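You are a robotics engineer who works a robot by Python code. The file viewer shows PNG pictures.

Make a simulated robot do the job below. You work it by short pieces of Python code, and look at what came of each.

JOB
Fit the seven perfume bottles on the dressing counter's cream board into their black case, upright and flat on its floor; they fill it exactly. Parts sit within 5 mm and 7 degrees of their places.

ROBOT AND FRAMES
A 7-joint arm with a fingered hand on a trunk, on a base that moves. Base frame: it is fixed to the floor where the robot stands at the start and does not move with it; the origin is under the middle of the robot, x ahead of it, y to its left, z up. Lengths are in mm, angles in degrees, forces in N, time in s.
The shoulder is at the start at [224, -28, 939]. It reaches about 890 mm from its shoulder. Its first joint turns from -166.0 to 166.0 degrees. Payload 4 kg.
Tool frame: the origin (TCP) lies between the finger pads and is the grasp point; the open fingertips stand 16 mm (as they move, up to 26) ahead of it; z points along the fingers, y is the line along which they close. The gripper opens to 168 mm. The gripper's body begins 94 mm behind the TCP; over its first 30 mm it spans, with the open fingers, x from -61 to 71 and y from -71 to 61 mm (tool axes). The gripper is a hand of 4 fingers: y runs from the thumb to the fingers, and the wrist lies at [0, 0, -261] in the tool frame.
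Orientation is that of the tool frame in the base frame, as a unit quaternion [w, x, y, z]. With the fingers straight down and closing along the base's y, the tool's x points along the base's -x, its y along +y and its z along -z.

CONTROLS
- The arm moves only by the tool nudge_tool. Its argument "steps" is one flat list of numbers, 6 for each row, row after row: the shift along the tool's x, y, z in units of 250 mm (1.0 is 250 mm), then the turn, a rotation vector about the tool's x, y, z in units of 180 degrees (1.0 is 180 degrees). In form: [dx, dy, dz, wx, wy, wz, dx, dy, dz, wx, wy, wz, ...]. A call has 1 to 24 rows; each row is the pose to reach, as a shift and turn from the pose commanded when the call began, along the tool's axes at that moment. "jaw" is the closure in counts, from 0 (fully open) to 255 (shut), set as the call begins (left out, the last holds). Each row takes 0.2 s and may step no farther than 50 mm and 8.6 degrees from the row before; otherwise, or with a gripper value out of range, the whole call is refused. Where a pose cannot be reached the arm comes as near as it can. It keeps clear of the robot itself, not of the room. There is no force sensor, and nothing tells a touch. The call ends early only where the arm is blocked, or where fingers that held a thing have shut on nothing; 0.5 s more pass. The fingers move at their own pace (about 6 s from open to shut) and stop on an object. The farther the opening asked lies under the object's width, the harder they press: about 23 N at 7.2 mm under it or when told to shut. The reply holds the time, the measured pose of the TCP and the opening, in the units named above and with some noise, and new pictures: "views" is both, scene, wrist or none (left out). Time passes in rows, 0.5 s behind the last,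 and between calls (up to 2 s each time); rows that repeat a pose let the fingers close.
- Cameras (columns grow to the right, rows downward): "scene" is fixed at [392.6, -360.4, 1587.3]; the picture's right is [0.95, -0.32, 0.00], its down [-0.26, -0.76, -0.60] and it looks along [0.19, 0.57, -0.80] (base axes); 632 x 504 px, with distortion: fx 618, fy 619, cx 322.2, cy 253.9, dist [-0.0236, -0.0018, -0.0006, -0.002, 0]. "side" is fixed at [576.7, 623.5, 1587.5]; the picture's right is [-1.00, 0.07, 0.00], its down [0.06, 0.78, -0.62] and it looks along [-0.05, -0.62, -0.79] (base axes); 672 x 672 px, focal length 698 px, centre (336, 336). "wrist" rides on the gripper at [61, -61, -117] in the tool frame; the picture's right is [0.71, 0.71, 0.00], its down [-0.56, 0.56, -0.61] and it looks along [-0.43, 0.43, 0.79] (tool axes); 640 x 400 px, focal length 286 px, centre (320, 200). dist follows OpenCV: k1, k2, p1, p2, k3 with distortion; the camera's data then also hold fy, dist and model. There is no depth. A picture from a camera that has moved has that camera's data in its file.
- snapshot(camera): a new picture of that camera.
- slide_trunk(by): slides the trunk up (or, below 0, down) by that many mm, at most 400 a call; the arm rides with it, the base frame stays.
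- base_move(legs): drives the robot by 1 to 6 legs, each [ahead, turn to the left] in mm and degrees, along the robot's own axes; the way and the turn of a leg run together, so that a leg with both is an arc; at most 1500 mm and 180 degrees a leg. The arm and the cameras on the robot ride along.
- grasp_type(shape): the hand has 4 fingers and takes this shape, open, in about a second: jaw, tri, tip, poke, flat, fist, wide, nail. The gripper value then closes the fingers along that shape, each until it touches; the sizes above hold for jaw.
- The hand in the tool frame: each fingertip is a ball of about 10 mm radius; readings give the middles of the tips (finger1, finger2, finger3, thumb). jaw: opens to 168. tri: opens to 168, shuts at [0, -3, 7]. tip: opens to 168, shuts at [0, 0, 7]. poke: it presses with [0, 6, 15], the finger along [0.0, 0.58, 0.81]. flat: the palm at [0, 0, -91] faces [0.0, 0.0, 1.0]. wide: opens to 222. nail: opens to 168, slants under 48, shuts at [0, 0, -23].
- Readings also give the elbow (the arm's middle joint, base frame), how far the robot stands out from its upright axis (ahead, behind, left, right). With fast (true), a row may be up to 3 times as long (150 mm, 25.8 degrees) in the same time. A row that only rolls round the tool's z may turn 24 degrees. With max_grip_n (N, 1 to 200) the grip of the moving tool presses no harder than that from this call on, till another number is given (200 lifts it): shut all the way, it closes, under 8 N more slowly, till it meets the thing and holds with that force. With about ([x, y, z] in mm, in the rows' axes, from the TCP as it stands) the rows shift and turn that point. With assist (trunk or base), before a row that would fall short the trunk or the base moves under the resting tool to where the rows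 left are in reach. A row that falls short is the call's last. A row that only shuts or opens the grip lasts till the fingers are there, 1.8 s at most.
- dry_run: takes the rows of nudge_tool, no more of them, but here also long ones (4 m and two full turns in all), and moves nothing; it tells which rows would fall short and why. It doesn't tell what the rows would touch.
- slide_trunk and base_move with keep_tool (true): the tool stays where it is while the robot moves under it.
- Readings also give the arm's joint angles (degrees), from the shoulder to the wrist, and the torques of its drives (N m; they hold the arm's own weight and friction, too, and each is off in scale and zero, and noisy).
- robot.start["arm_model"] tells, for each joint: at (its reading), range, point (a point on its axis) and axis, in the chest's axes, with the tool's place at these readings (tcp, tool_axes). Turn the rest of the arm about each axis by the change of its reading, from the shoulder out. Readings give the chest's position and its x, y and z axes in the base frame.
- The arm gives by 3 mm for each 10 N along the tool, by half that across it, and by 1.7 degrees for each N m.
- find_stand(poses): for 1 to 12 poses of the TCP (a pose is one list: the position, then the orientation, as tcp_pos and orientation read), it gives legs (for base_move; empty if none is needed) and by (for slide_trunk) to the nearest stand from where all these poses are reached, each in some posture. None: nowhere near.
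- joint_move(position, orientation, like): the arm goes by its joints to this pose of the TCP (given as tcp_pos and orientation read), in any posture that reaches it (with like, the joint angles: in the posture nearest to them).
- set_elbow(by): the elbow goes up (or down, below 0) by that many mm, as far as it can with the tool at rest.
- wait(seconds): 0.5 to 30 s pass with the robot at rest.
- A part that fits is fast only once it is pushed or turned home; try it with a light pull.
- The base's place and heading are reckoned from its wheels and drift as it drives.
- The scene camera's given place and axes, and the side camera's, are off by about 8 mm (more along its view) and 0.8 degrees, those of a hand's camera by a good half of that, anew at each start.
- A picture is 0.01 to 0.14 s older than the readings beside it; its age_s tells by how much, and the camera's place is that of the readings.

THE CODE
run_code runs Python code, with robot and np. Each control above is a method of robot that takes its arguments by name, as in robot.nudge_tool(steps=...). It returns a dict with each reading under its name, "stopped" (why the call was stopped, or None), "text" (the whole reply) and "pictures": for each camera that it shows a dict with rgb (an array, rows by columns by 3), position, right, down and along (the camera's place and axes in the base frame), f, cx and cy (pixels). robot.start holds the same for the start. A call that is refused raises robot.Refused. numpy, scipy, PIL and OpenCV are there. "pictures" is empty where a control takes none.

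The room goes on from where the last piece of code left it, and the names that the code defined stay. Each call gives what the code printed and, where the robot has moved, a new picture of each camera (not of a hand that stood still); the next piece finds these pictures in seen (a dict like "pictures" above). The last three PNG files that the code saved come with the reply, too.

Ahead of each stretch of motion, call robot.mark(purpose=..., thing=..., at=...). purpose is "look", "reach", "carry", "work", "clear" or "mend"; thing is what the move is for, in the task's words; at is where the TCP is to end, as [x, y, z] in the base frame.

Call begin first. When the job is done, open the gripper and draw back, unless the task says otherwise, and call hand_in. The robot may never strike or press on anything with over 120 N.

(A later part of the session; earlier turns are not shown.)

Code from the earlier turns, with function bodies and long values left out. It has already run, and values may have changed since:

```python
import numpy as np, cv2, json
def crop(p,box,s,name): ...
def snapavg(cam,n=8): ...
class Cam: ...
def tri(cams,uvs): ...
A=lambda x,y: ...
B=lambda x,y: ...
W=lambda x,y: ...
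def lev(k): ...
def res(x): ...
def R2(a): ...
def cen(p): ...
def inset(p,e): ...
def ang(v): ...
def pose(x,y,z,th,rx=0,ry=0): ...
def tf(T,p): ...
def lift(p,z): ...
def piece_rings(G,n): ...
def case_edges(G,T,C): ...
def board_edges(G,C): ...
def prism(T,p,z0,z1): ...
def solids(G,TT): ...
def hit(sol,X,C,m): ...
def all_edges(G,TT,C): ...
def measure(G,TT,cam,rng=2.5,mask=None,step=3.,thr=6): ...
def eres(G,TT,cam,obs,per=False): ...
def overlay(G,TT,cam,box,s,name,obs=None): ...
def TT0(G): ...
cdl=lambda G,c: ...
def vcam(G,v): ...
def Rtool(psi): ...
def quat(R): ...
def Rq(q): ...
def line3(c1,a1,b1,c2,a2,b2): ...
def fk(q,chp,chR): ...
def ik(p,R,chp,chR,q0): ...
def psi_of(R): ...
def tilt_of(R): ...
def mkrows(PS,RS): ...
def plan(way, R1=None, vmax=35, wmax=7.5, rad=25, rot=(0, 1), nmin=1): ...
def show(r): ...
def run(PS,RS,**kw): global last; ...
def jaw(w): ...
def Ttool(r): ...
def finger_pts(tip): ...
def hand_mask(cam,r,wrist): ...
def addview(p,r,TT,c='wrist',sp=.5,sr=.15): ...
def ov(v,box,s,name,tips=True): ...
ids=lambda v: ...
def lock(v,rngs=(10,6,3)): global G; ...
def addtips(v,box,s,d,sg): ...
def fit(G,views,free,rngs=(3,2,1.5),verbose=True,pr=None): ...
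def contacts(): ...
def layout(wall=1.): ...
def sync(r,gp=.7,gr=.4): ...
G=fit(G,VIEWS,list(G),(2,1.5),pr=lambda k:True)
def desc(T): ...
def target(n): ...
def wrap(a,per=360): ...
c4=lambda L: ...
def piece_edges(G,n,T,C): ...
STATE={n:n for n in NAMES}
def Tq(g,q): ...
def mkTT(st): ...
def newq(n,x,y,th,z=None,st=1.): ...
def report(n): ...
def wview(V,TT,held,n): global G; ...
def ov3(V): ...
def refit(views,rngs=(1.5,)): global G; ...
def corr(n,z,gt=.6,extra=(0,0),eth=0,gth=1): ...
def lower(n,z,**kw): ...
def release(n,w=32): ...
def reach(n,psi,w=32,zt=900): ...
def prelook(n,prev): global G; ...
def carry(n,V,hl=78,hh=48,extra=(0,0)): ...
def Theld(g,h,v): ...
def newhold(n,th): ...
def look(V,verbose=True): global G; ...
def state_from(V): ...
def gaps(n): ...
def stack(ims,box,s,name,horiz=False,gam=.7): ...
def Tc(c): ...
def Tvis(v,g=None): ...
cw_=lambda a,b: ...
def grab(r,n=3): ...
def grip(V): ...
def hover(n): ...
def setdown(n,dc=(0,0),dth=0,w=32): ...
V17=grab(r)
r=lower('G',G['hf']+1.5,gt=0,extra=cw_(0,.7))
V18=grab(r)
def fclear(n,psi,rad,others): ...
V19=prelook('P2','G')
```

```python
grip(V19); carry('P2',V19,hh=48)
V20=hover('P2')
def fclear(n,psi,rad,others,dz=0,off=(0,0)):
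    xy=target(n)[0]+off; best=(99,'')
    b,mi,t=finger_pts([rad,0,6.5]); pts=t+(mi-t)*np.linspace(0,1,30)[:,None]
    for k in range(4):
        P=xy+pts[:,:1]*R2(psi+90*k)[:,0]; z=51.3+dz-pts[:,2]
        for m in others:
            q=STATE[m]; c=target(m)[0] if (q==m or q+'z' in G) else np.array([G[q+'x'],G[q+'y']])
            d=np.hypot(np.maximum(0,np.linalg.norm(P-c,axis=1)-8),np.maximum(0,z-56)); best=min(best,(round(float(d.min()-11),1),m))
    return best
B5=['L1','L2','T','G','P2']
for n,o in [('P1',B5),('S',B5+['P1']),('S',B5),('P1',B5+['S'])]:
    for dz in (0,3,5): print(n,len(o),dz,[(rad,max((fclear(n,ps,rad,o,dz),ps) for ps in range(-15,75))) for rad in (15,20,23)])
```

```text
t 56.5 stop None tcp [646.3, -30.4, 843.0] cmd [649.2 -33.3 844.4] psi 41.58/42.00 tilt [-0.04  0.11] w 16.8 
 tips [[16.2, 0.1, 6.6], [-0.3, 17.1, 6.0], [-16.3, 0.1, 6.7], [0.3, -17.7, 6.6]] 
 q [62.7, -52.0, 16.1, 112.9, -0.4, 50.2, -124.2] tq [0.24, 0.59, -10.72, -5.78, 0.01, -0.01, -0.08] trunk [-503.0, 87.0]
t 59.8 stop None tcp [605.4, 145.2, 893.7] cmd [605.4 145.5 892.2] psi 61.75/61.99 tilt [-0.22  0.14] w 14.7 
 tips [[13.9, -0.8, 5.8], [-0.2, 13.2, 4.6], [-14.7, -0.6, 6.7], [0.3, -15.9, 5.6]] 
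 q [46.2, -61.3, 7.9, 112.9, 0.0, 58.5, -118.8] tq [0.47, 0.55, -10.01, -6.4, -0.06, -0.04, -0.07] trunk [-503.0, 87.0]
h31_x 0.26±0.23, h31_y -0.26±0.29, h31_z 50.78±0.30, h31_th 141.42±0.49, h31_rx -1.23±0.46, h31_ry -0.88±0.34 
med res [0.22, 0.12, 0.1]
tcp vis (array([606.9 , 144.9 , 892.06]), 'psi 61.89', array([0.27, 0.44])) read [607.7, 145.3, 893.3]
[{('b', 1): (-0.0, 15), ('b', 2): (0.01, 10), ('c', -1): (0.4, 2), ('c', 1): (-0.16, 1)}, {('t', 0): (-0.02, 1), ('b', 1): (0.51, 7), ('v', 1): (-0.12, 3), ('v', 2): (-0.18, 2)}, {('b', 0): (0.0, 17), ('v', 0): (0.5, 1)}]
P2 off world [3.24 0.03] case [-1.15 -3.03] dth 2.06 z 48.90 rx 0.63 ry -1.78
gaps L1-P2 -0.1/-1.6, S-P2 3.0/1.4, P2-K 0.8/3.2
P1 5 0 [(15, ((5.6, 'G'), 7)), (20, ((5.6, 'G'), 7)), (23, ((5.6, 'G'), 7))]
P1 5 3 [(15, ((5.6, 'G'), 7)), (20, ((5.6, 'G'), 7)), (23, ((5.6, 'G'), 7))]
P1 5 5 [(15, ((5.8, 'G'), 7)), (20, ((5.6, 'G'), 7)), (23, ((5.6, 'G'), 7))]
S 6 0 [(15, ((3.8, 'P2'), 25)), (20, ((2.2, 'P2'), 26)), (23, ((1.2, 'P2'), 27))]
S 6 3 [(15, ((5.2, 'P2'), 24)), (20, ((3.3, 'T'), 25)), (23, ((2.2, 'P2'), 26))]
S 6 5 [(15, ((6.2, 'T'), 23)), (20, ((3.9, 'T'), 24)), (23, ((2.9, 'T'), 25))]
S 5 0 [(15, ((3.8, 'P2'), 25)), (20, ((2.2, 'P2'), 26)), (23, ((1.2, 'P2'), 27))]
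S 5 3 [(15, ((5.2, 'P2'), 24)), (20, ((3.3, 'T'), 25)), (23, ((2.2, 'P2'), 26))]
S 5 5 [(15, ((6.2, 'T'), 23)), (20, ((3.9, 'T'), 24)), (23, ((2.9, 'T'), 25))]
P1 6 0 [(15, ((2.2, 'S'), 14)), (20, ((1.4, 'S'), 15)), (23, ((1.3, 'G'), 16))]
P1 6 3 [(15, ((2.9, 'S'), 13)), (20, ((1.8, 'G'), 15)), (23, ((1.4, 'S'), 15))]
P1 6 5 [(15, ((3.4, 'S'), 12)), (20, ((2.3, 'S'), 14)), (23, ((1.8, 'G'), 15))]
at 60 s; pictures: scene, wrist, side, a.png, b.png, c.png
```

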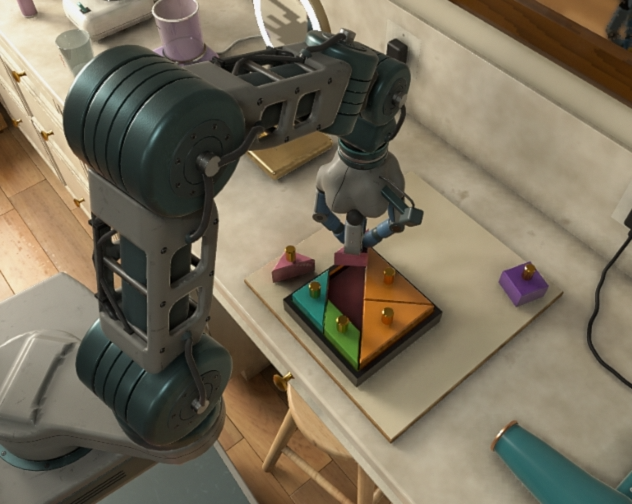

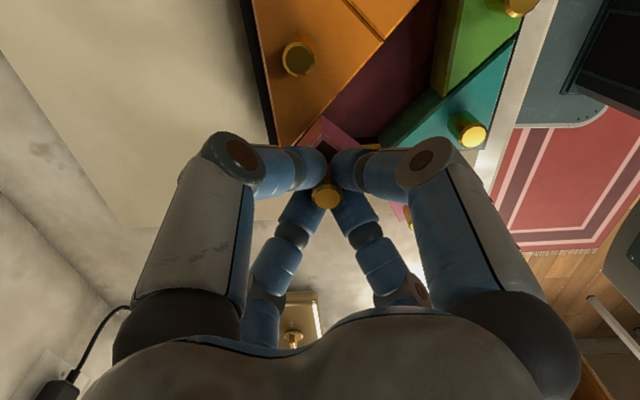

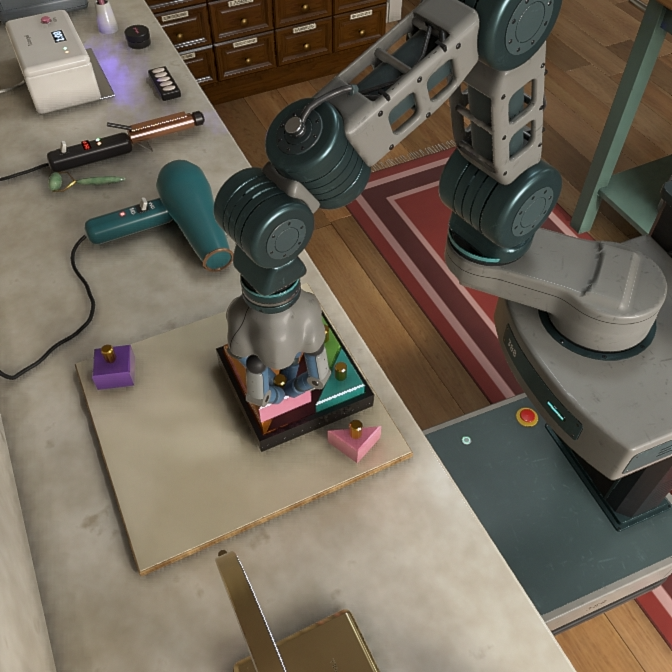

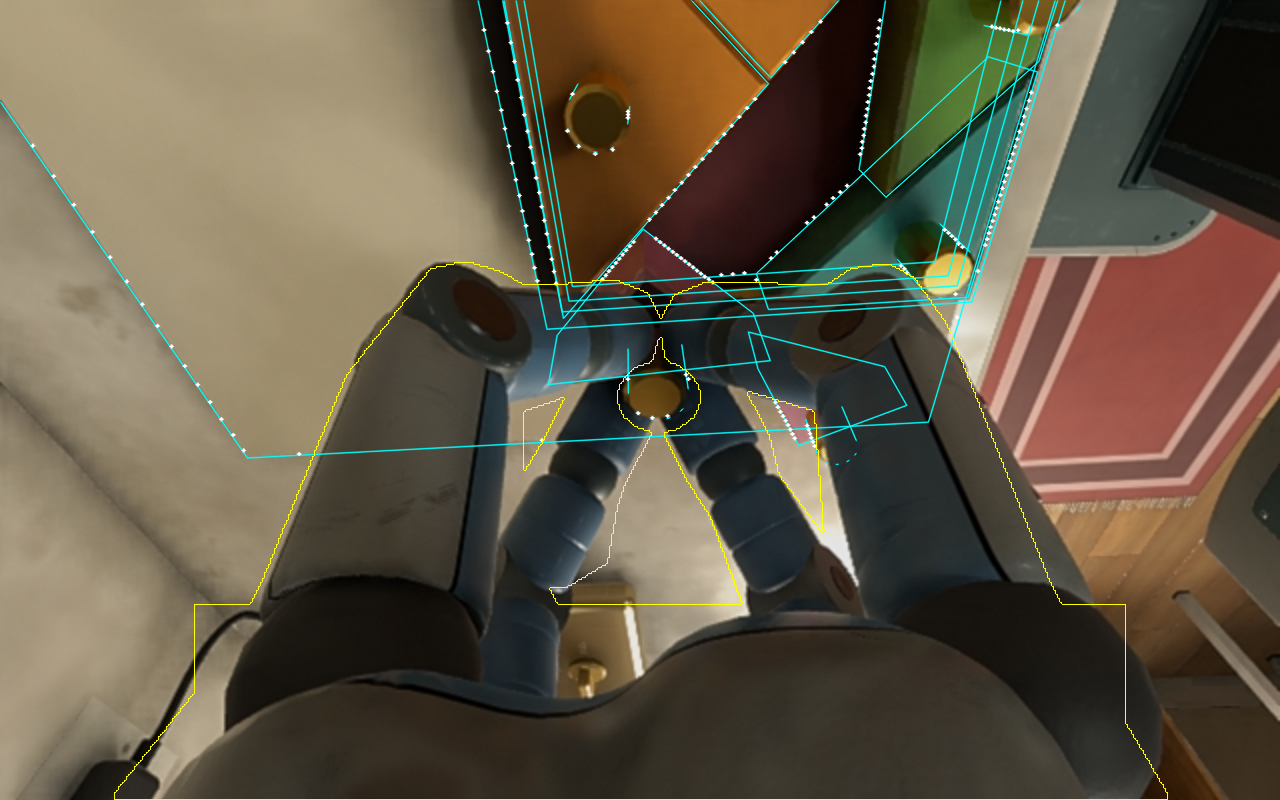

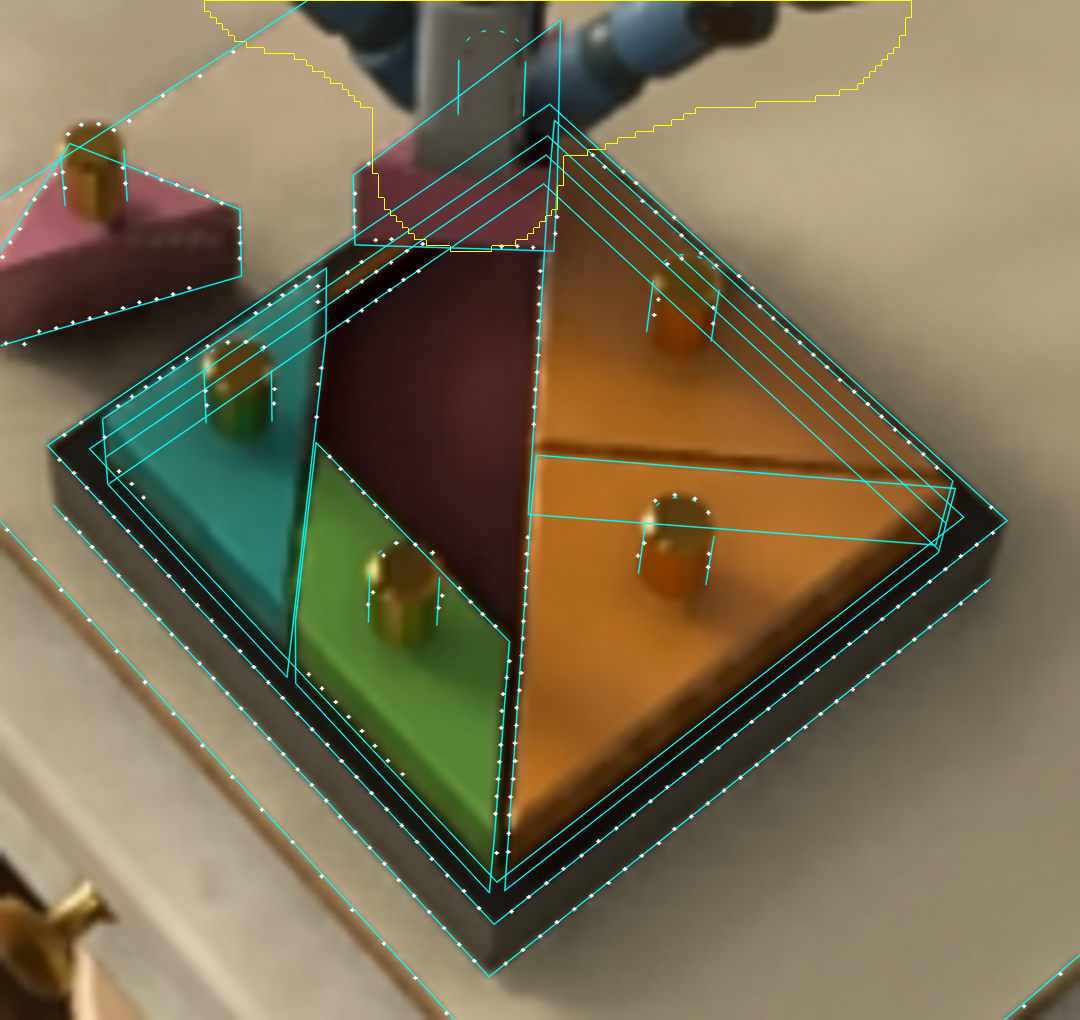

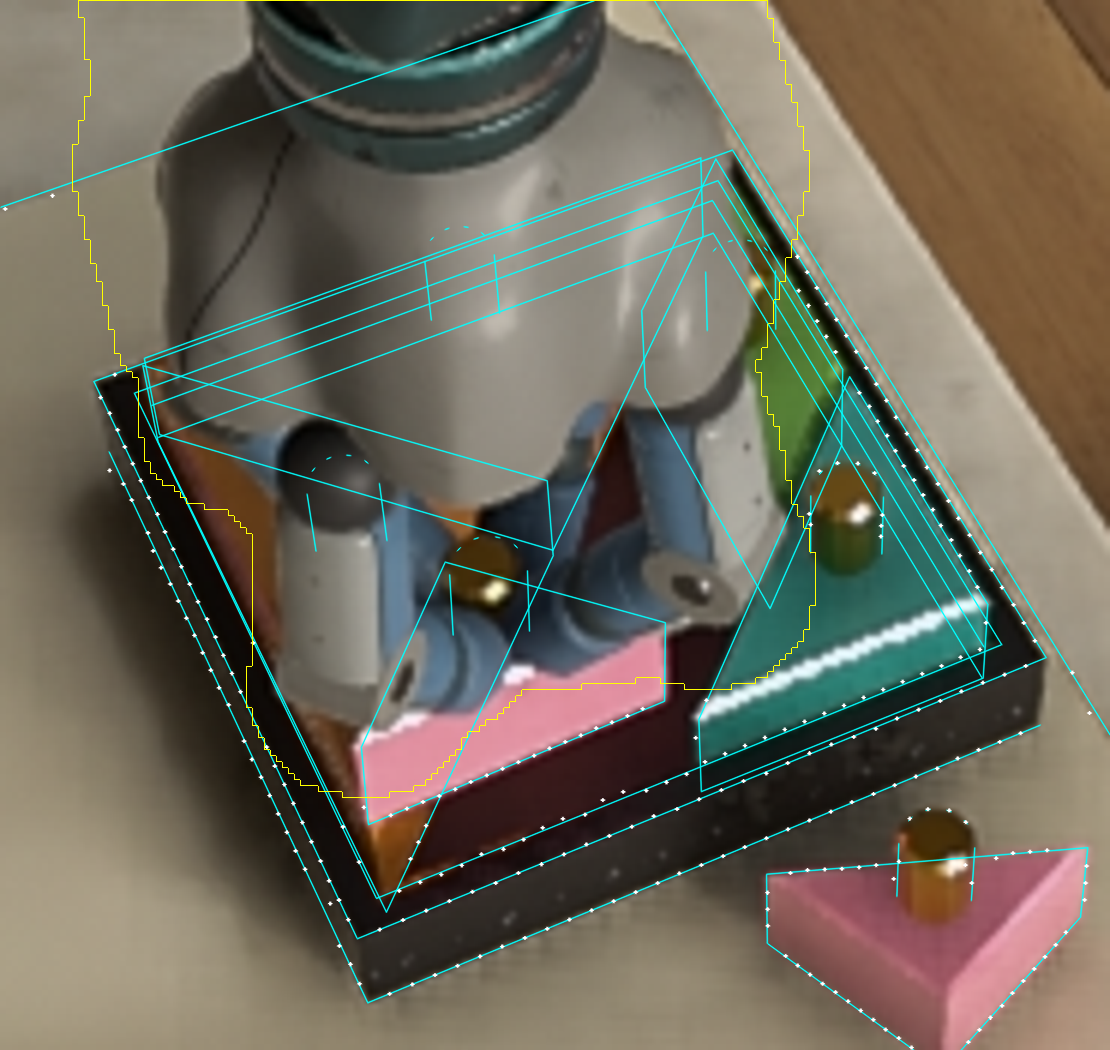

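```python
r=lower('P2',30,gt=.85,extra=cw_(.3,.7))
V21=grab(r); look(V21); gaps('P2'); stack([V21['side']],(205,290,385,460),6,'a.png'); stack([V21['wrist']],(220,0,520,230),4,'b.png')
```

```text
t 61.5 stop None tcp [603.4, 144.4, 874.4] cmd [602.8 146.  873.3] psi 59.73/59.92 tilt [-1.51 -0.6 ] w 14.8 
 tips [[13.9, -0.8, 5.8], [-0.2, 13.2, 4.6], [-14.7, -0.6, 6.7], [0.2, -16.2, 3.7]] 
 q [48.5, -64.1, 11.8, 111.9, -0.5, 57.1, -115.9] tq [0.1, 0.65, -9.68, -5.97, 0.03, -0.08, -0.12] trunk [-503.0, 87.0]
h31_x 0.32±0.20, h31_y -0.40±0.25, h31_z 51.02±0.23, h31_th 141.39±0.38, h31_rx -0.91±0.39, h31_ry -0.91±0.29 
med res [0.21, 0.12, 0.1, 0.14, 0.12, 0.1]
tcp vis (array([604.5 , 144.7 , 873.15]), 'psi 59.79', array([-1.2, -0.3])) read [604.0, 144.8, 873.5]
[{('b', 1): (0.02, 15), ('c', -1): (1.02, 1), ('c', 1): (0.27, 1)}, {('b', 1): (0.46, 4), ('v', 1): (0.01, 3), ('v', 2): (-0.24, 1)}, {('b', 0): (-0.09, 17)}]
P2 off world [-0.51 -0.75] case [-0.51  0.74] dth -0.06 z 29.71 rx 0.03 ry -0.05
gaps L1-P2 1.8/2.1, S-P2 0.3/0.3, P2-K 1.4/1.3
at 61 s; pictures: scene, wrist, side, a.png, b.png
```

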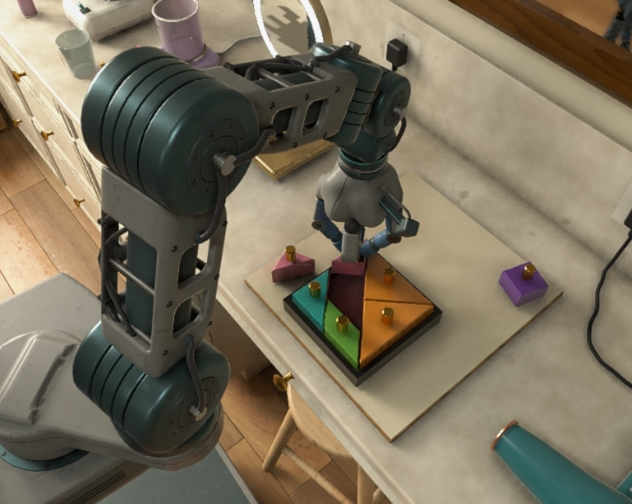

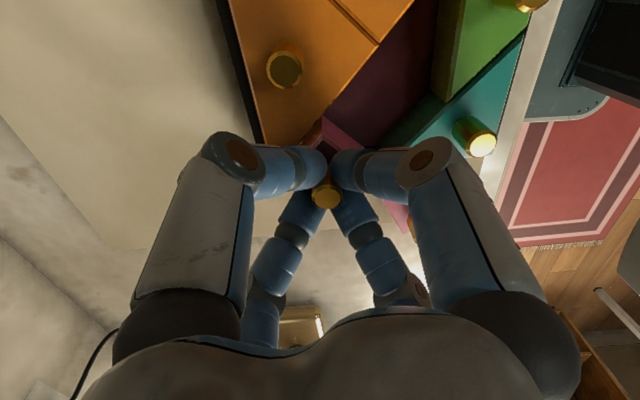

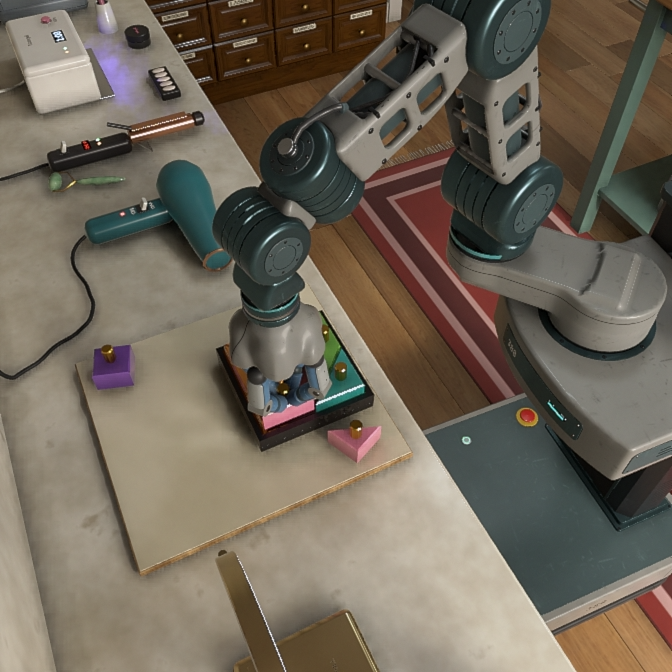

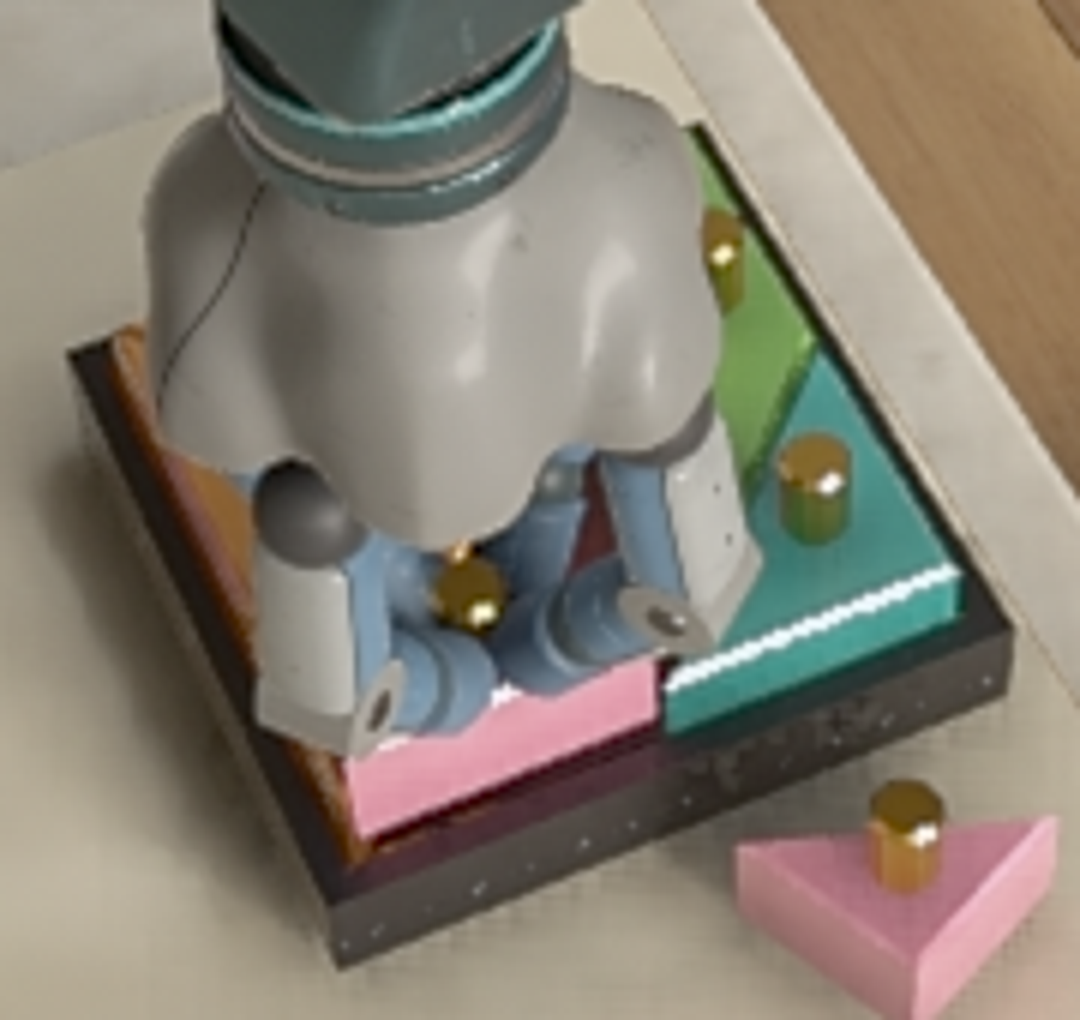

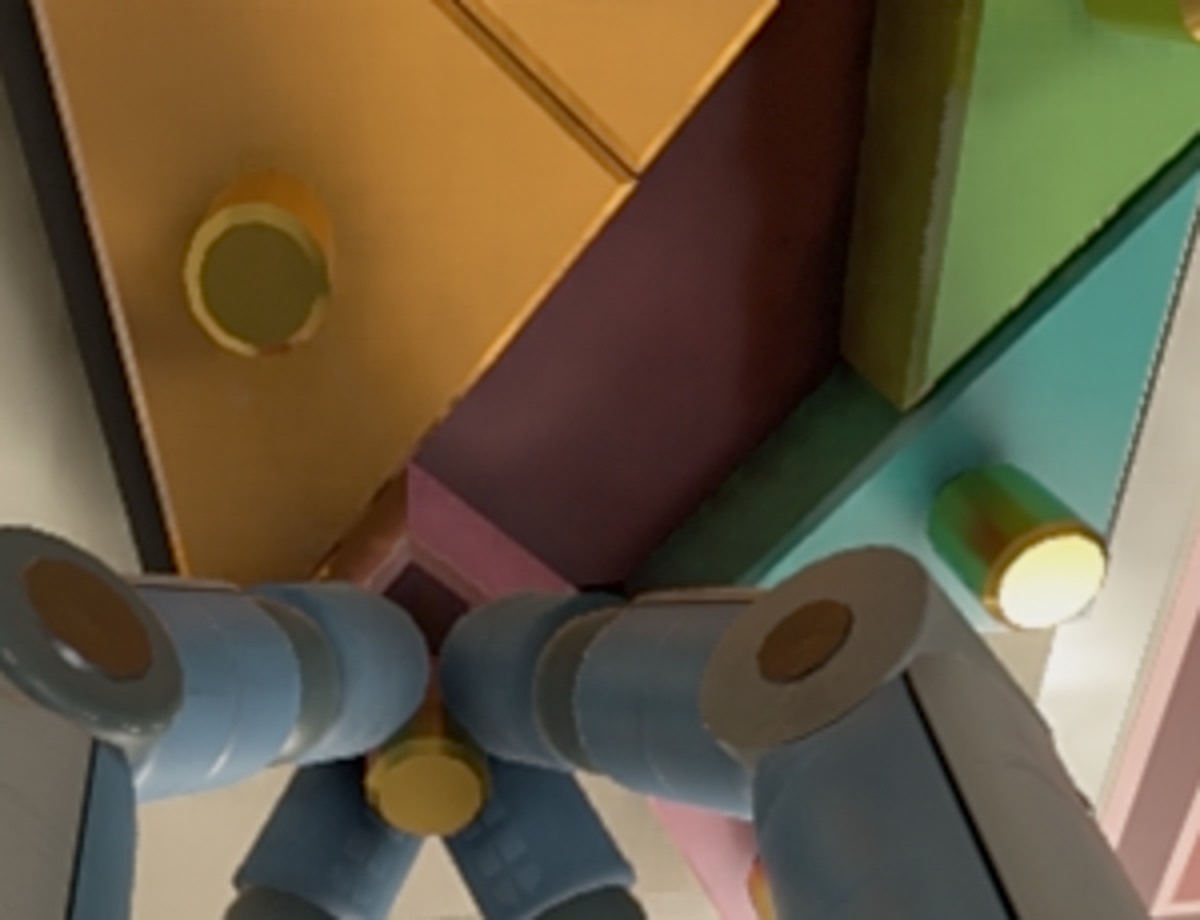

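```python
r=lower('P2',G['hf']+1.5,gt=0,extra=cw_(.4,-1.2))
V22=grab(r); look(V22); gaps('P2'); stack([V22['side']],(205,290,385,460),6,'a.png'); stack([V22['wrist']],(220,0,520,230),4,'b.png')
```

```text
t 63.2 stop None tcp [605.0, 146.1, 856.6] cmd [604.3 147.5 856.9] psi 59.73/59.98 tilt [-1.51 -0.6 ] w 14.8 
 tips [[13.9, -0.8, 5.8], [-0.2, 13.2, 4.6], [-14.7, -0.6, 6.7], [0.0, -16.4, 6.1]] 
 q [48.4, -63.9, 14.0, 112.7, -0.4, 54.2, -116.0] tq [0.28, 0.78, -10.67, -6.2, -0.06, -0.08, -0.09] trunk [-503.0, 87.0]
h31_x 0.29±0.18, h31_y -0.47±0.19, h31_z 51.03±0.22, h31_th 141.27±0.36, h31_rx -0.75±0.31, h31_ry -0.99±0.25 
med res [0.21, 0.12, 0.1, 0.13, 0.12, 0.1, 0.19, 0.12, 0.1]
tcp vis (array([606.68, 145.87, 857.14]), 'psi 59.72', array([-1.56, -0.64])) read [606.7, 147.0, 856.5]
[{('b', 1): (0.11, 11), ('c', -1): (0.55, 2), ('c', 1): (0.43, 1)}, {('t', 0): (-0.13, 1), ('b', 1): (0.3, 5), ('v', 1): (0.46, 3)}, {}]
P2 off world [1.34 0.17] case [-0.33 -1.31] dth -0.23 z 13.70 rx -0.17 ry 0.41
gaps L1-P2 0.4/0.8, S-P2 1.8/2.0, P2-K 1.3/1.0
at 63 s; pictures: scene, wrist, side, a.png, b.png
```

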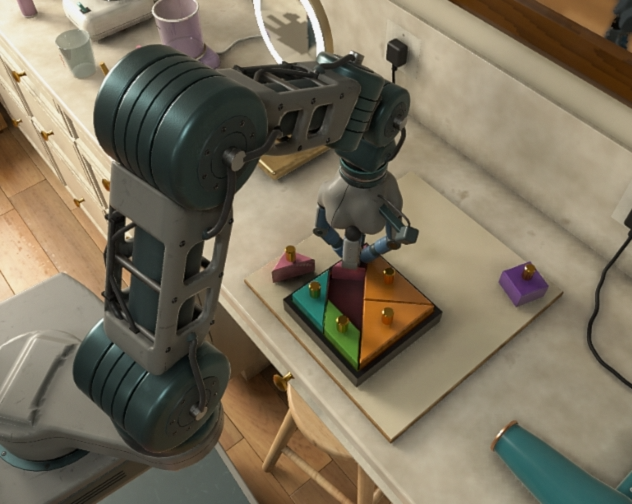

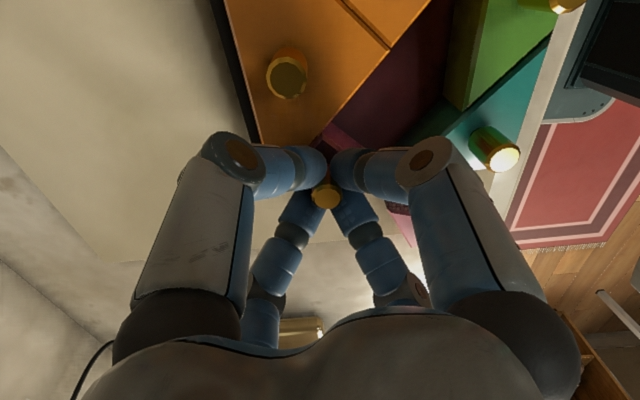

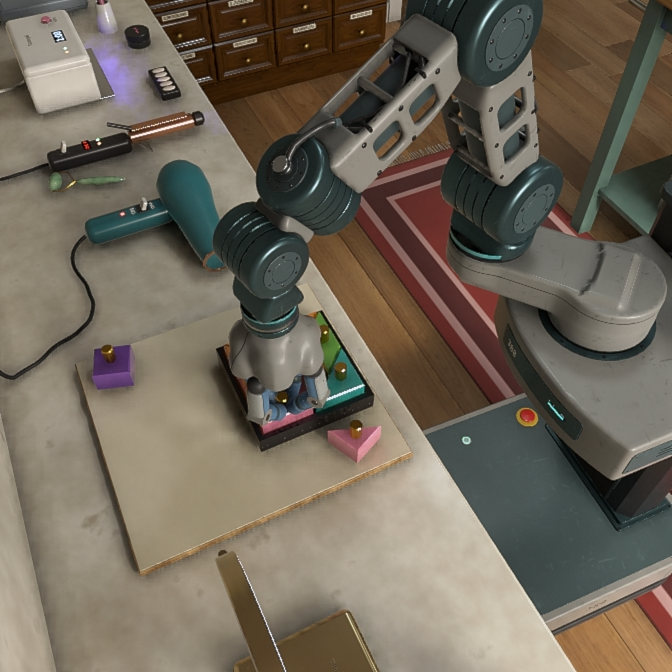

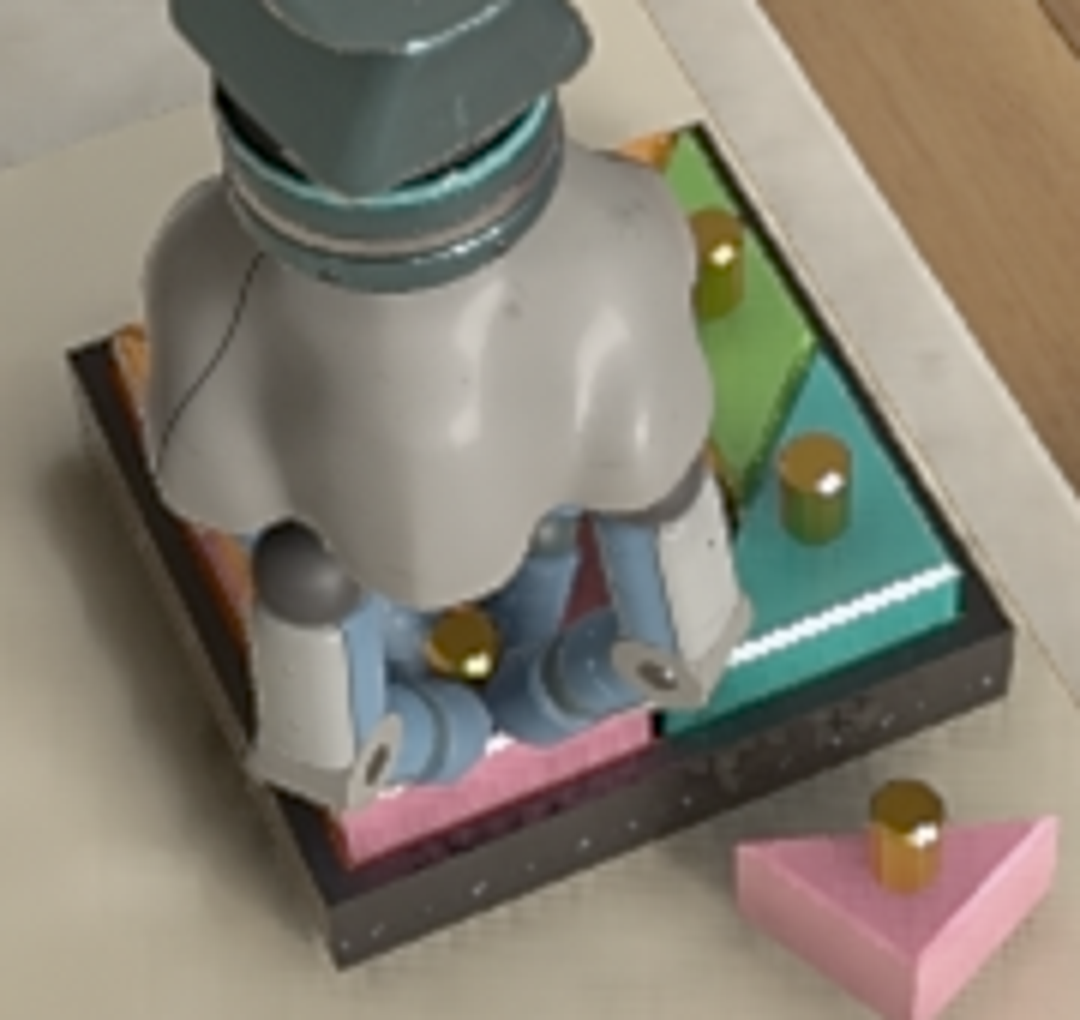

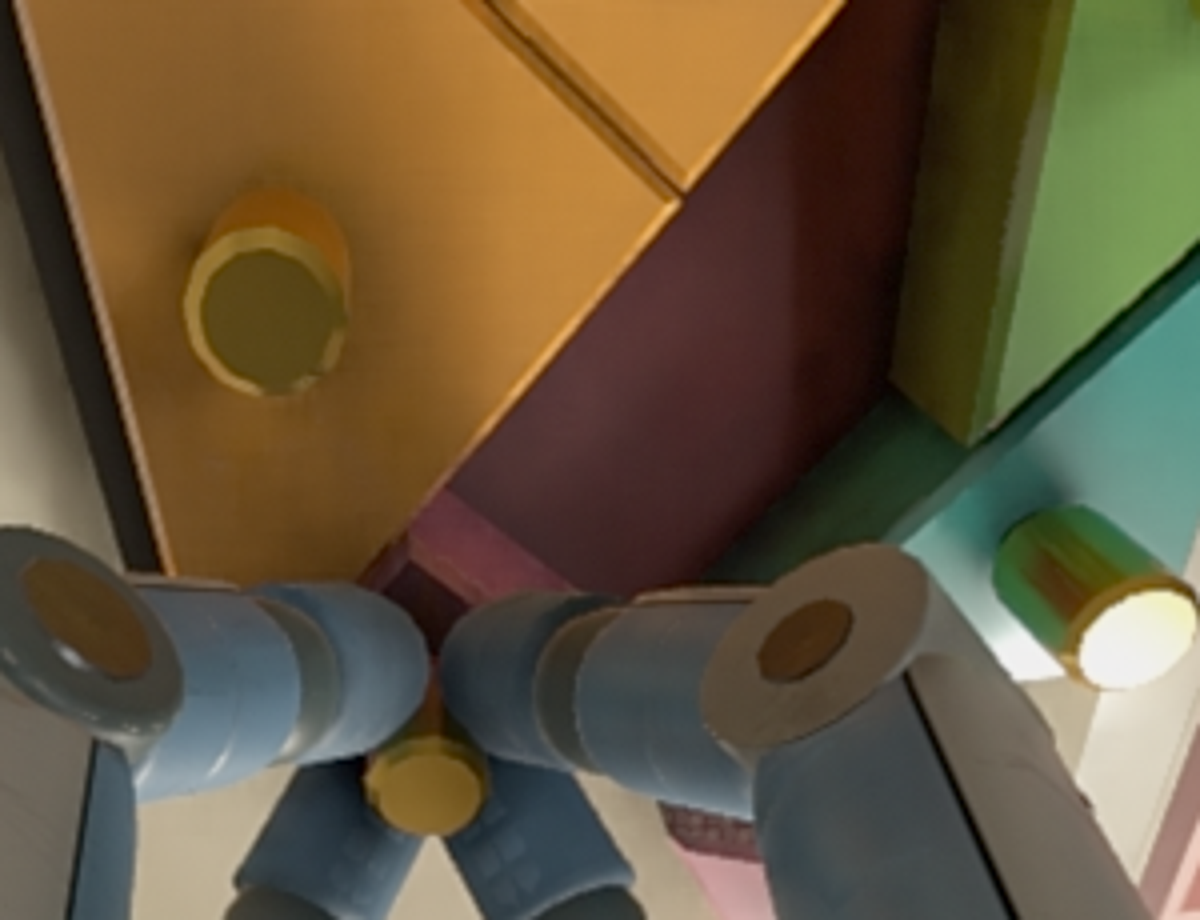

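```python
setdown('P2',(1.1,-.6),.2)
reach('P1',77)
V23=prelook('P1','P2'); gaps(None); ov3(V23)
```

```text
t 63.9 stop None tcp [605.3, 148.6, 855.2] cmd [604.4 148.8 854.8] psi 60.15/60.18 tilt [-1.5  -0.61] w 14.8 
 tips [[13.9, -0.8, 5.8], [-0.2, 13.2, 4.6], [-14.7, -0.6, 6.7], [-0.2, -15.2, 4.9]] 
 q [48.3, -64.0, 14.1, 112.7, -0.4, 54.1, -116.3] tq [-0.26, 0.03, -10.45, -5.77, -0.03, -0.18, -0.07] trunk [-503.0, 87.0]
t 65.1 stop None tcp [605.4, 148.4, 855.6] cmd [604.4 148.8 854.8] psi 60.24/60.18 tilt [-1.72 -0.47] w 32.1 
 tips [[25.6, 0.8, 7.2], [-0.1, 25.8, 7.1], [-26.0, 0.6, 7.6], [0.2, -26.5, 7.2]] 
 q [48.2, -63.9, 14.3, 112.6, -0.5, 54.0, -116.3] tq [0.45, 0.45, -10.52, -5.71, 0.0, -0.02, -0.08] trunk [-503.0, 87.0]
t 67.3 stop None tcp [520.3, 185.9, 843.4] cmd [520.  185.2 844.4] psi 76.76/77.00 tilt [-0.11 -0.23] w 32.1 
 tips [[25.6, 0.8, 7.2], [-0.1, 25.8, 7.1], [-26.0, 0.6, 7.6], [0.2, -26.5, 7.2]] 
 q [45.2, -76.3, 5.5, 127.4, 0.5, 46.7, -118.1] tq [0.42, 0.19, -8.66, -5.34, -0.06, -0.02, -0.09] trunk [-503.0, 87.0]
q3L1_x 638.48±0.15, q3L1_y 94.91±0.29, q3L1_th 111.44±0.20, q20L2_x 612.34±0.19, q20L2_y 33.91±0.24, q20L2_th 21.28±0.27, q25T_x 531.92±0.15, q25T_y 105.51±0.10, q25T_th 66.08±0.15, q30G_x 550.18±0.21, q30G_y 42.15±0.37, q30G_th -69.23±0.35, q35P2_x 606.23±0.14, q35P2_y 147.06±0.11, q35P2_th -158.70±0.19 
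med res [0.11, 0.12, 0.08]
L1 off world [ 0.88 -0.04] case [-0.36 -0.81] dth 0.20
L2 off world [ 1.44 -0.4 ] case [-0.89 -1.19] dth 0.04
T off world [-1.09  0.72] case [1.06 0.75] dth -0.16
G off world [-0.78 -0.28] case [0.02 0.82] dth -0.47
P2 off world [0.83 1.55] case [ 1.14 -1.34] dth 0.06
to cap [-1.07 -0.26  1.47] (array([521.03, 185.44, 842.93]), 'psi 76.68', array([-0.28, -0.15]))
gaps L1-K -0.4/0.1, L1-S 1.9/2.1, L1-P2 1.7/1.8, L1-L2 1.0/1.3, L2-K -0.2/-0.1, L2-G 3.3/3.7, L2-P1 2.6/2.7, T-S 2.5/2.3, T-G 2.0/2.3, T-K -0.1/-0.3, T-K 0.1/-0.1, S-P1 1.2/1.2, S-P2 2.9/2.9, G-K 0.1/-0.4, G-P1 2.0/1.5, P2-K -0.4/-0.3
at 67 s; pictures: scene, wrist, side, a.png, b.png, c.png
```

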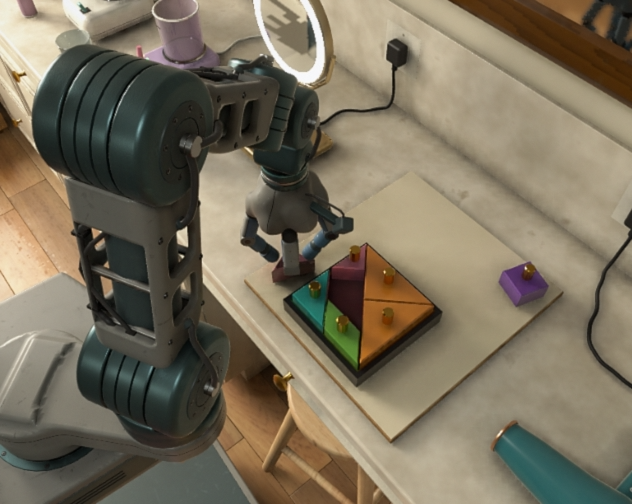

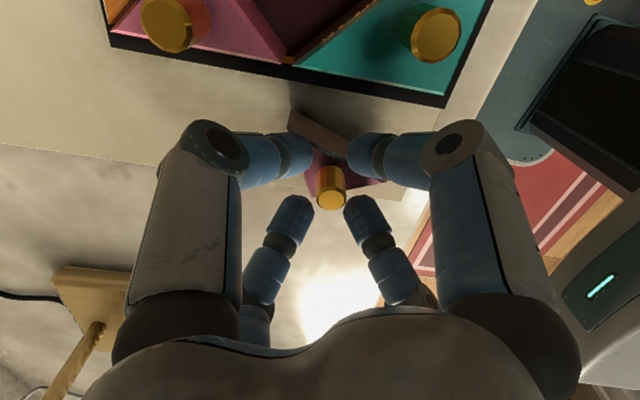

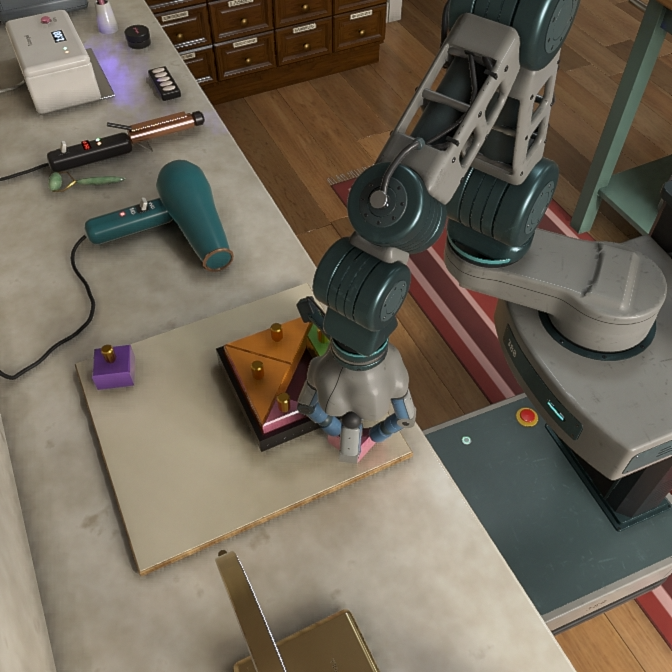

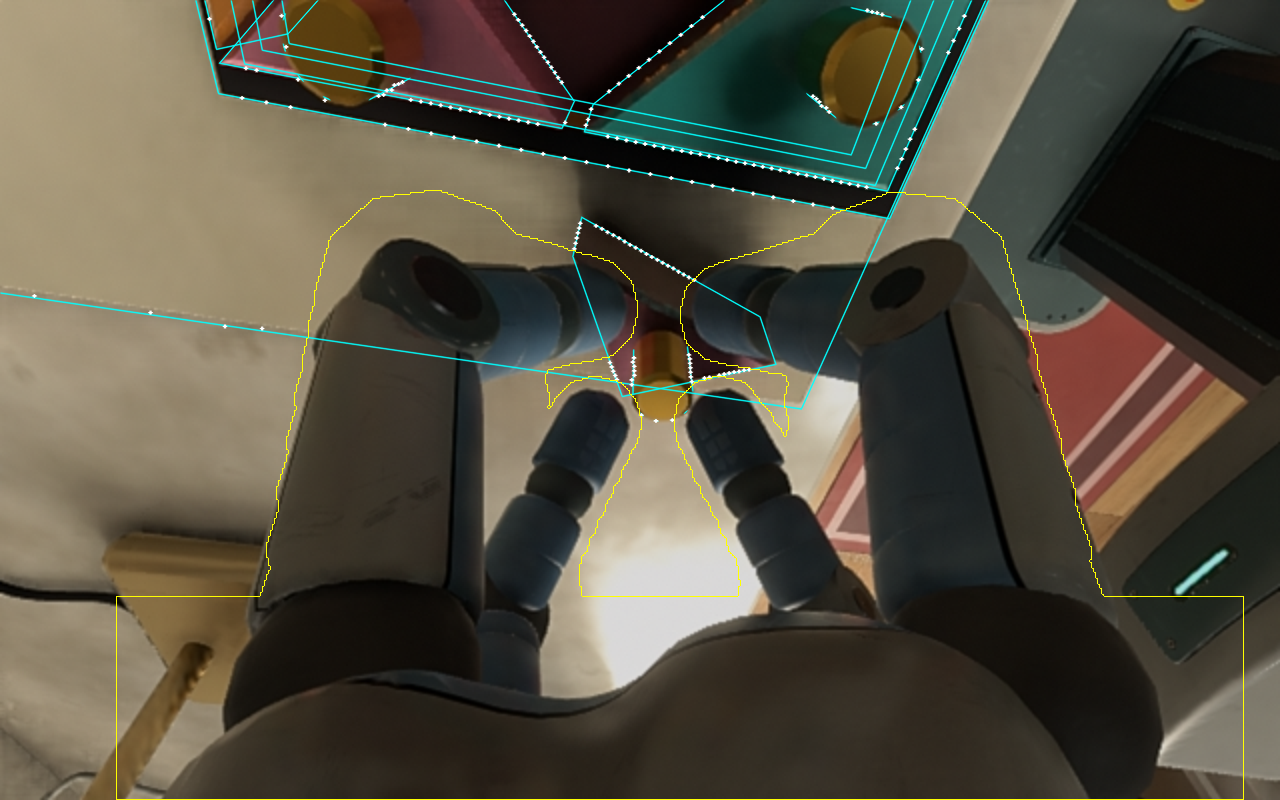

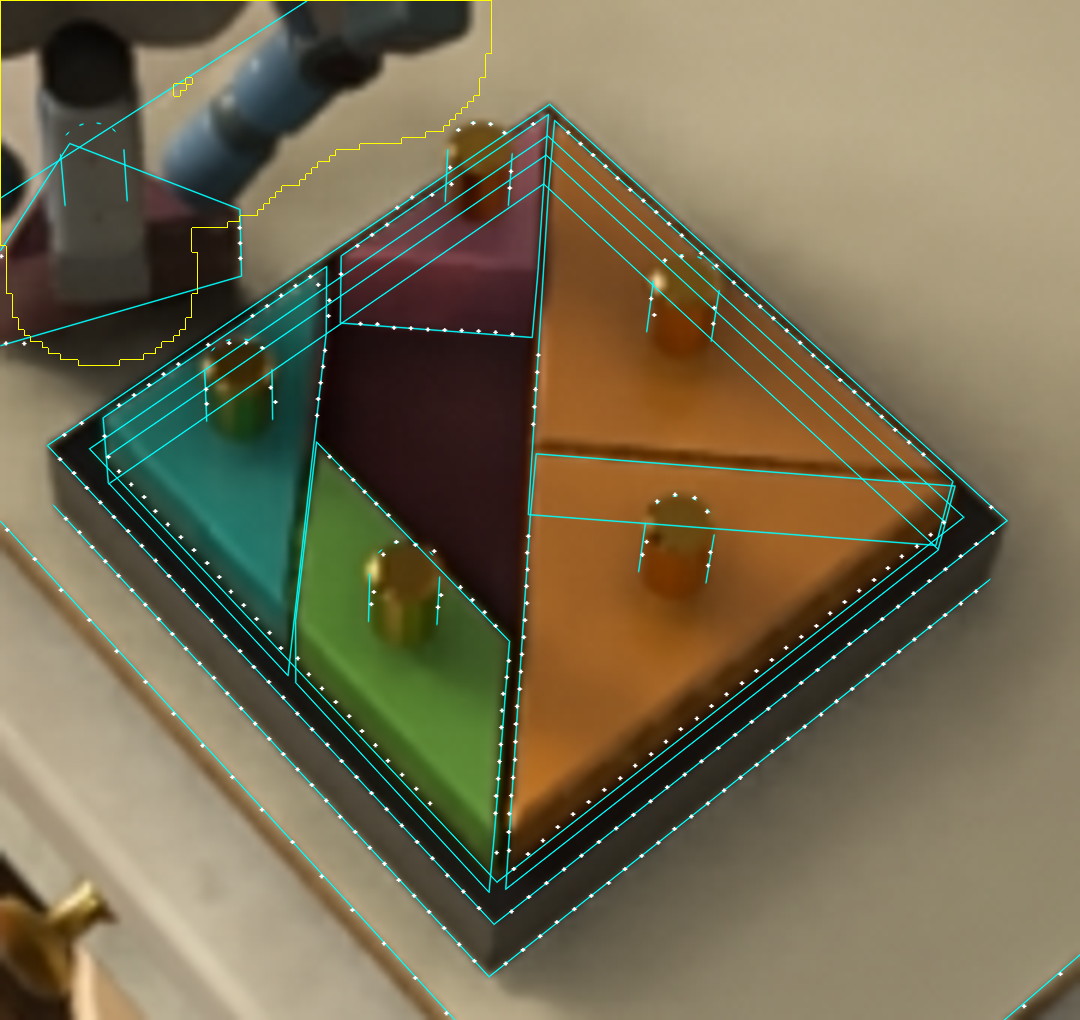

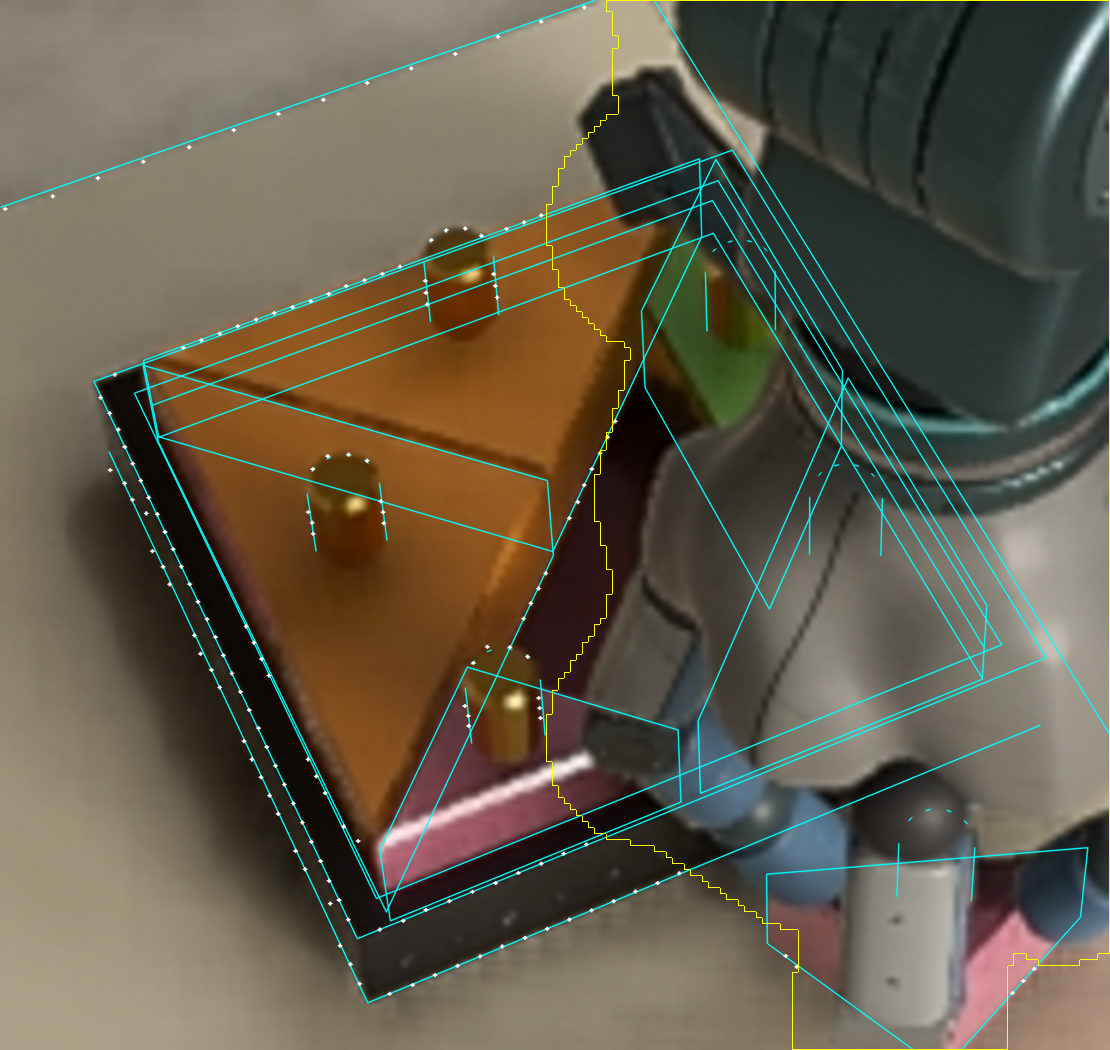

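```python
V23['d'][2]+=1.
grip(V23); carry('P1',V23,hl=80,hh=48)
V24=hover('P1')
print([(ps,fclear('P1',ps,20,B5,1,cw_(-1,1))) for ps in range(0,16,2)])
```

```text
t 68.3 stop None tcp [518.2, 184.3, 846.3] cmd [518.9 184.7 846.7] psi 76.76/77.00 tilt [-0.18 -0.14] w 9.2 
 tips [[16.2, -0.1, 6.6], [0.0, 15.2, 8.1], [-16.4, 0.2, 8.0], [0.7, -16.1, 8.2]] 
 q [45.3, -76.4, 4.9, 127.4, 0.5, 47.2, -118.1] tq [0.19, 0.68, -7.94, -5.26, 0.06, 0.07, -0.09] trunk [-503.0, 87.0]
t 71.9 stop None tcp [571.5, 68.0, 894.3] cmd [571.9  69.5 892.2] psi 7.22/7.20 tilt [-0.01  0.11] w 11.2 
 tips [[14.0, 0.1, 5.9], [-0.6, 14.6, 7.0], [-15.2, 0.2, 6.0], [0.6, -13.9, 5.9]] 
 q [55.7, -64.2, -1.4, 123.7, 0.1, 56.9, -70.9] tq [0.5, 0.18, -7.75, -6.25, 0.07, -0.02, -0.08] trunk [-503.0, 87.0]
h36_x 0.48±0.25, h36_y 0.13±0.25, h36_z 53.03±0.35, h36_th -76.67±0.36, h36_rx -1.08±0.54, h36_ry -0.01±0.36 
med res [0.17, 0.12, 0.12]
tcp vis (array([571.03,  67.69, 894.87]), 'psi 7.20', array([-0.05, -0.11])) read [571.8, 66.9, 895.7]
[{('b', 0): (-0.0, 21), ('t', 1): (-0.4, 3), ('c', -1): (0.23, 1), ('c', 1): (-0.02, 1), ('v', 1): (-0.04, 6)}, {('b', 0): (-0.12, 7), ('b', 1): (0.04, 3)}, {('b', 2): (-0.13, 11), ('v', 0): (-0.09, 4), ('v', 2): (0.36, 4)}]
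P1 off world [-0.35 -2.53] case [-2.24  1.24] dth -0.71 z 49.44 rx -1.18 ry -0.10
gaps L2-P1 1.7/2.3, S-P1 3.2/3.8, G-P1 0.4/0.7
[(0, (2.2, 'G')), (2, (3.1, 'G')), (4, (3.9, 'G')), (6, (4.7, 'G')), (8, (3.8, 'G')), (10, (2.9, 'G')), (12, (2.0, 'G')), (14, (1.1, 'G'))]
at 72 s; pictures: scene, wrist, side, a.png, b.png, c.png
```

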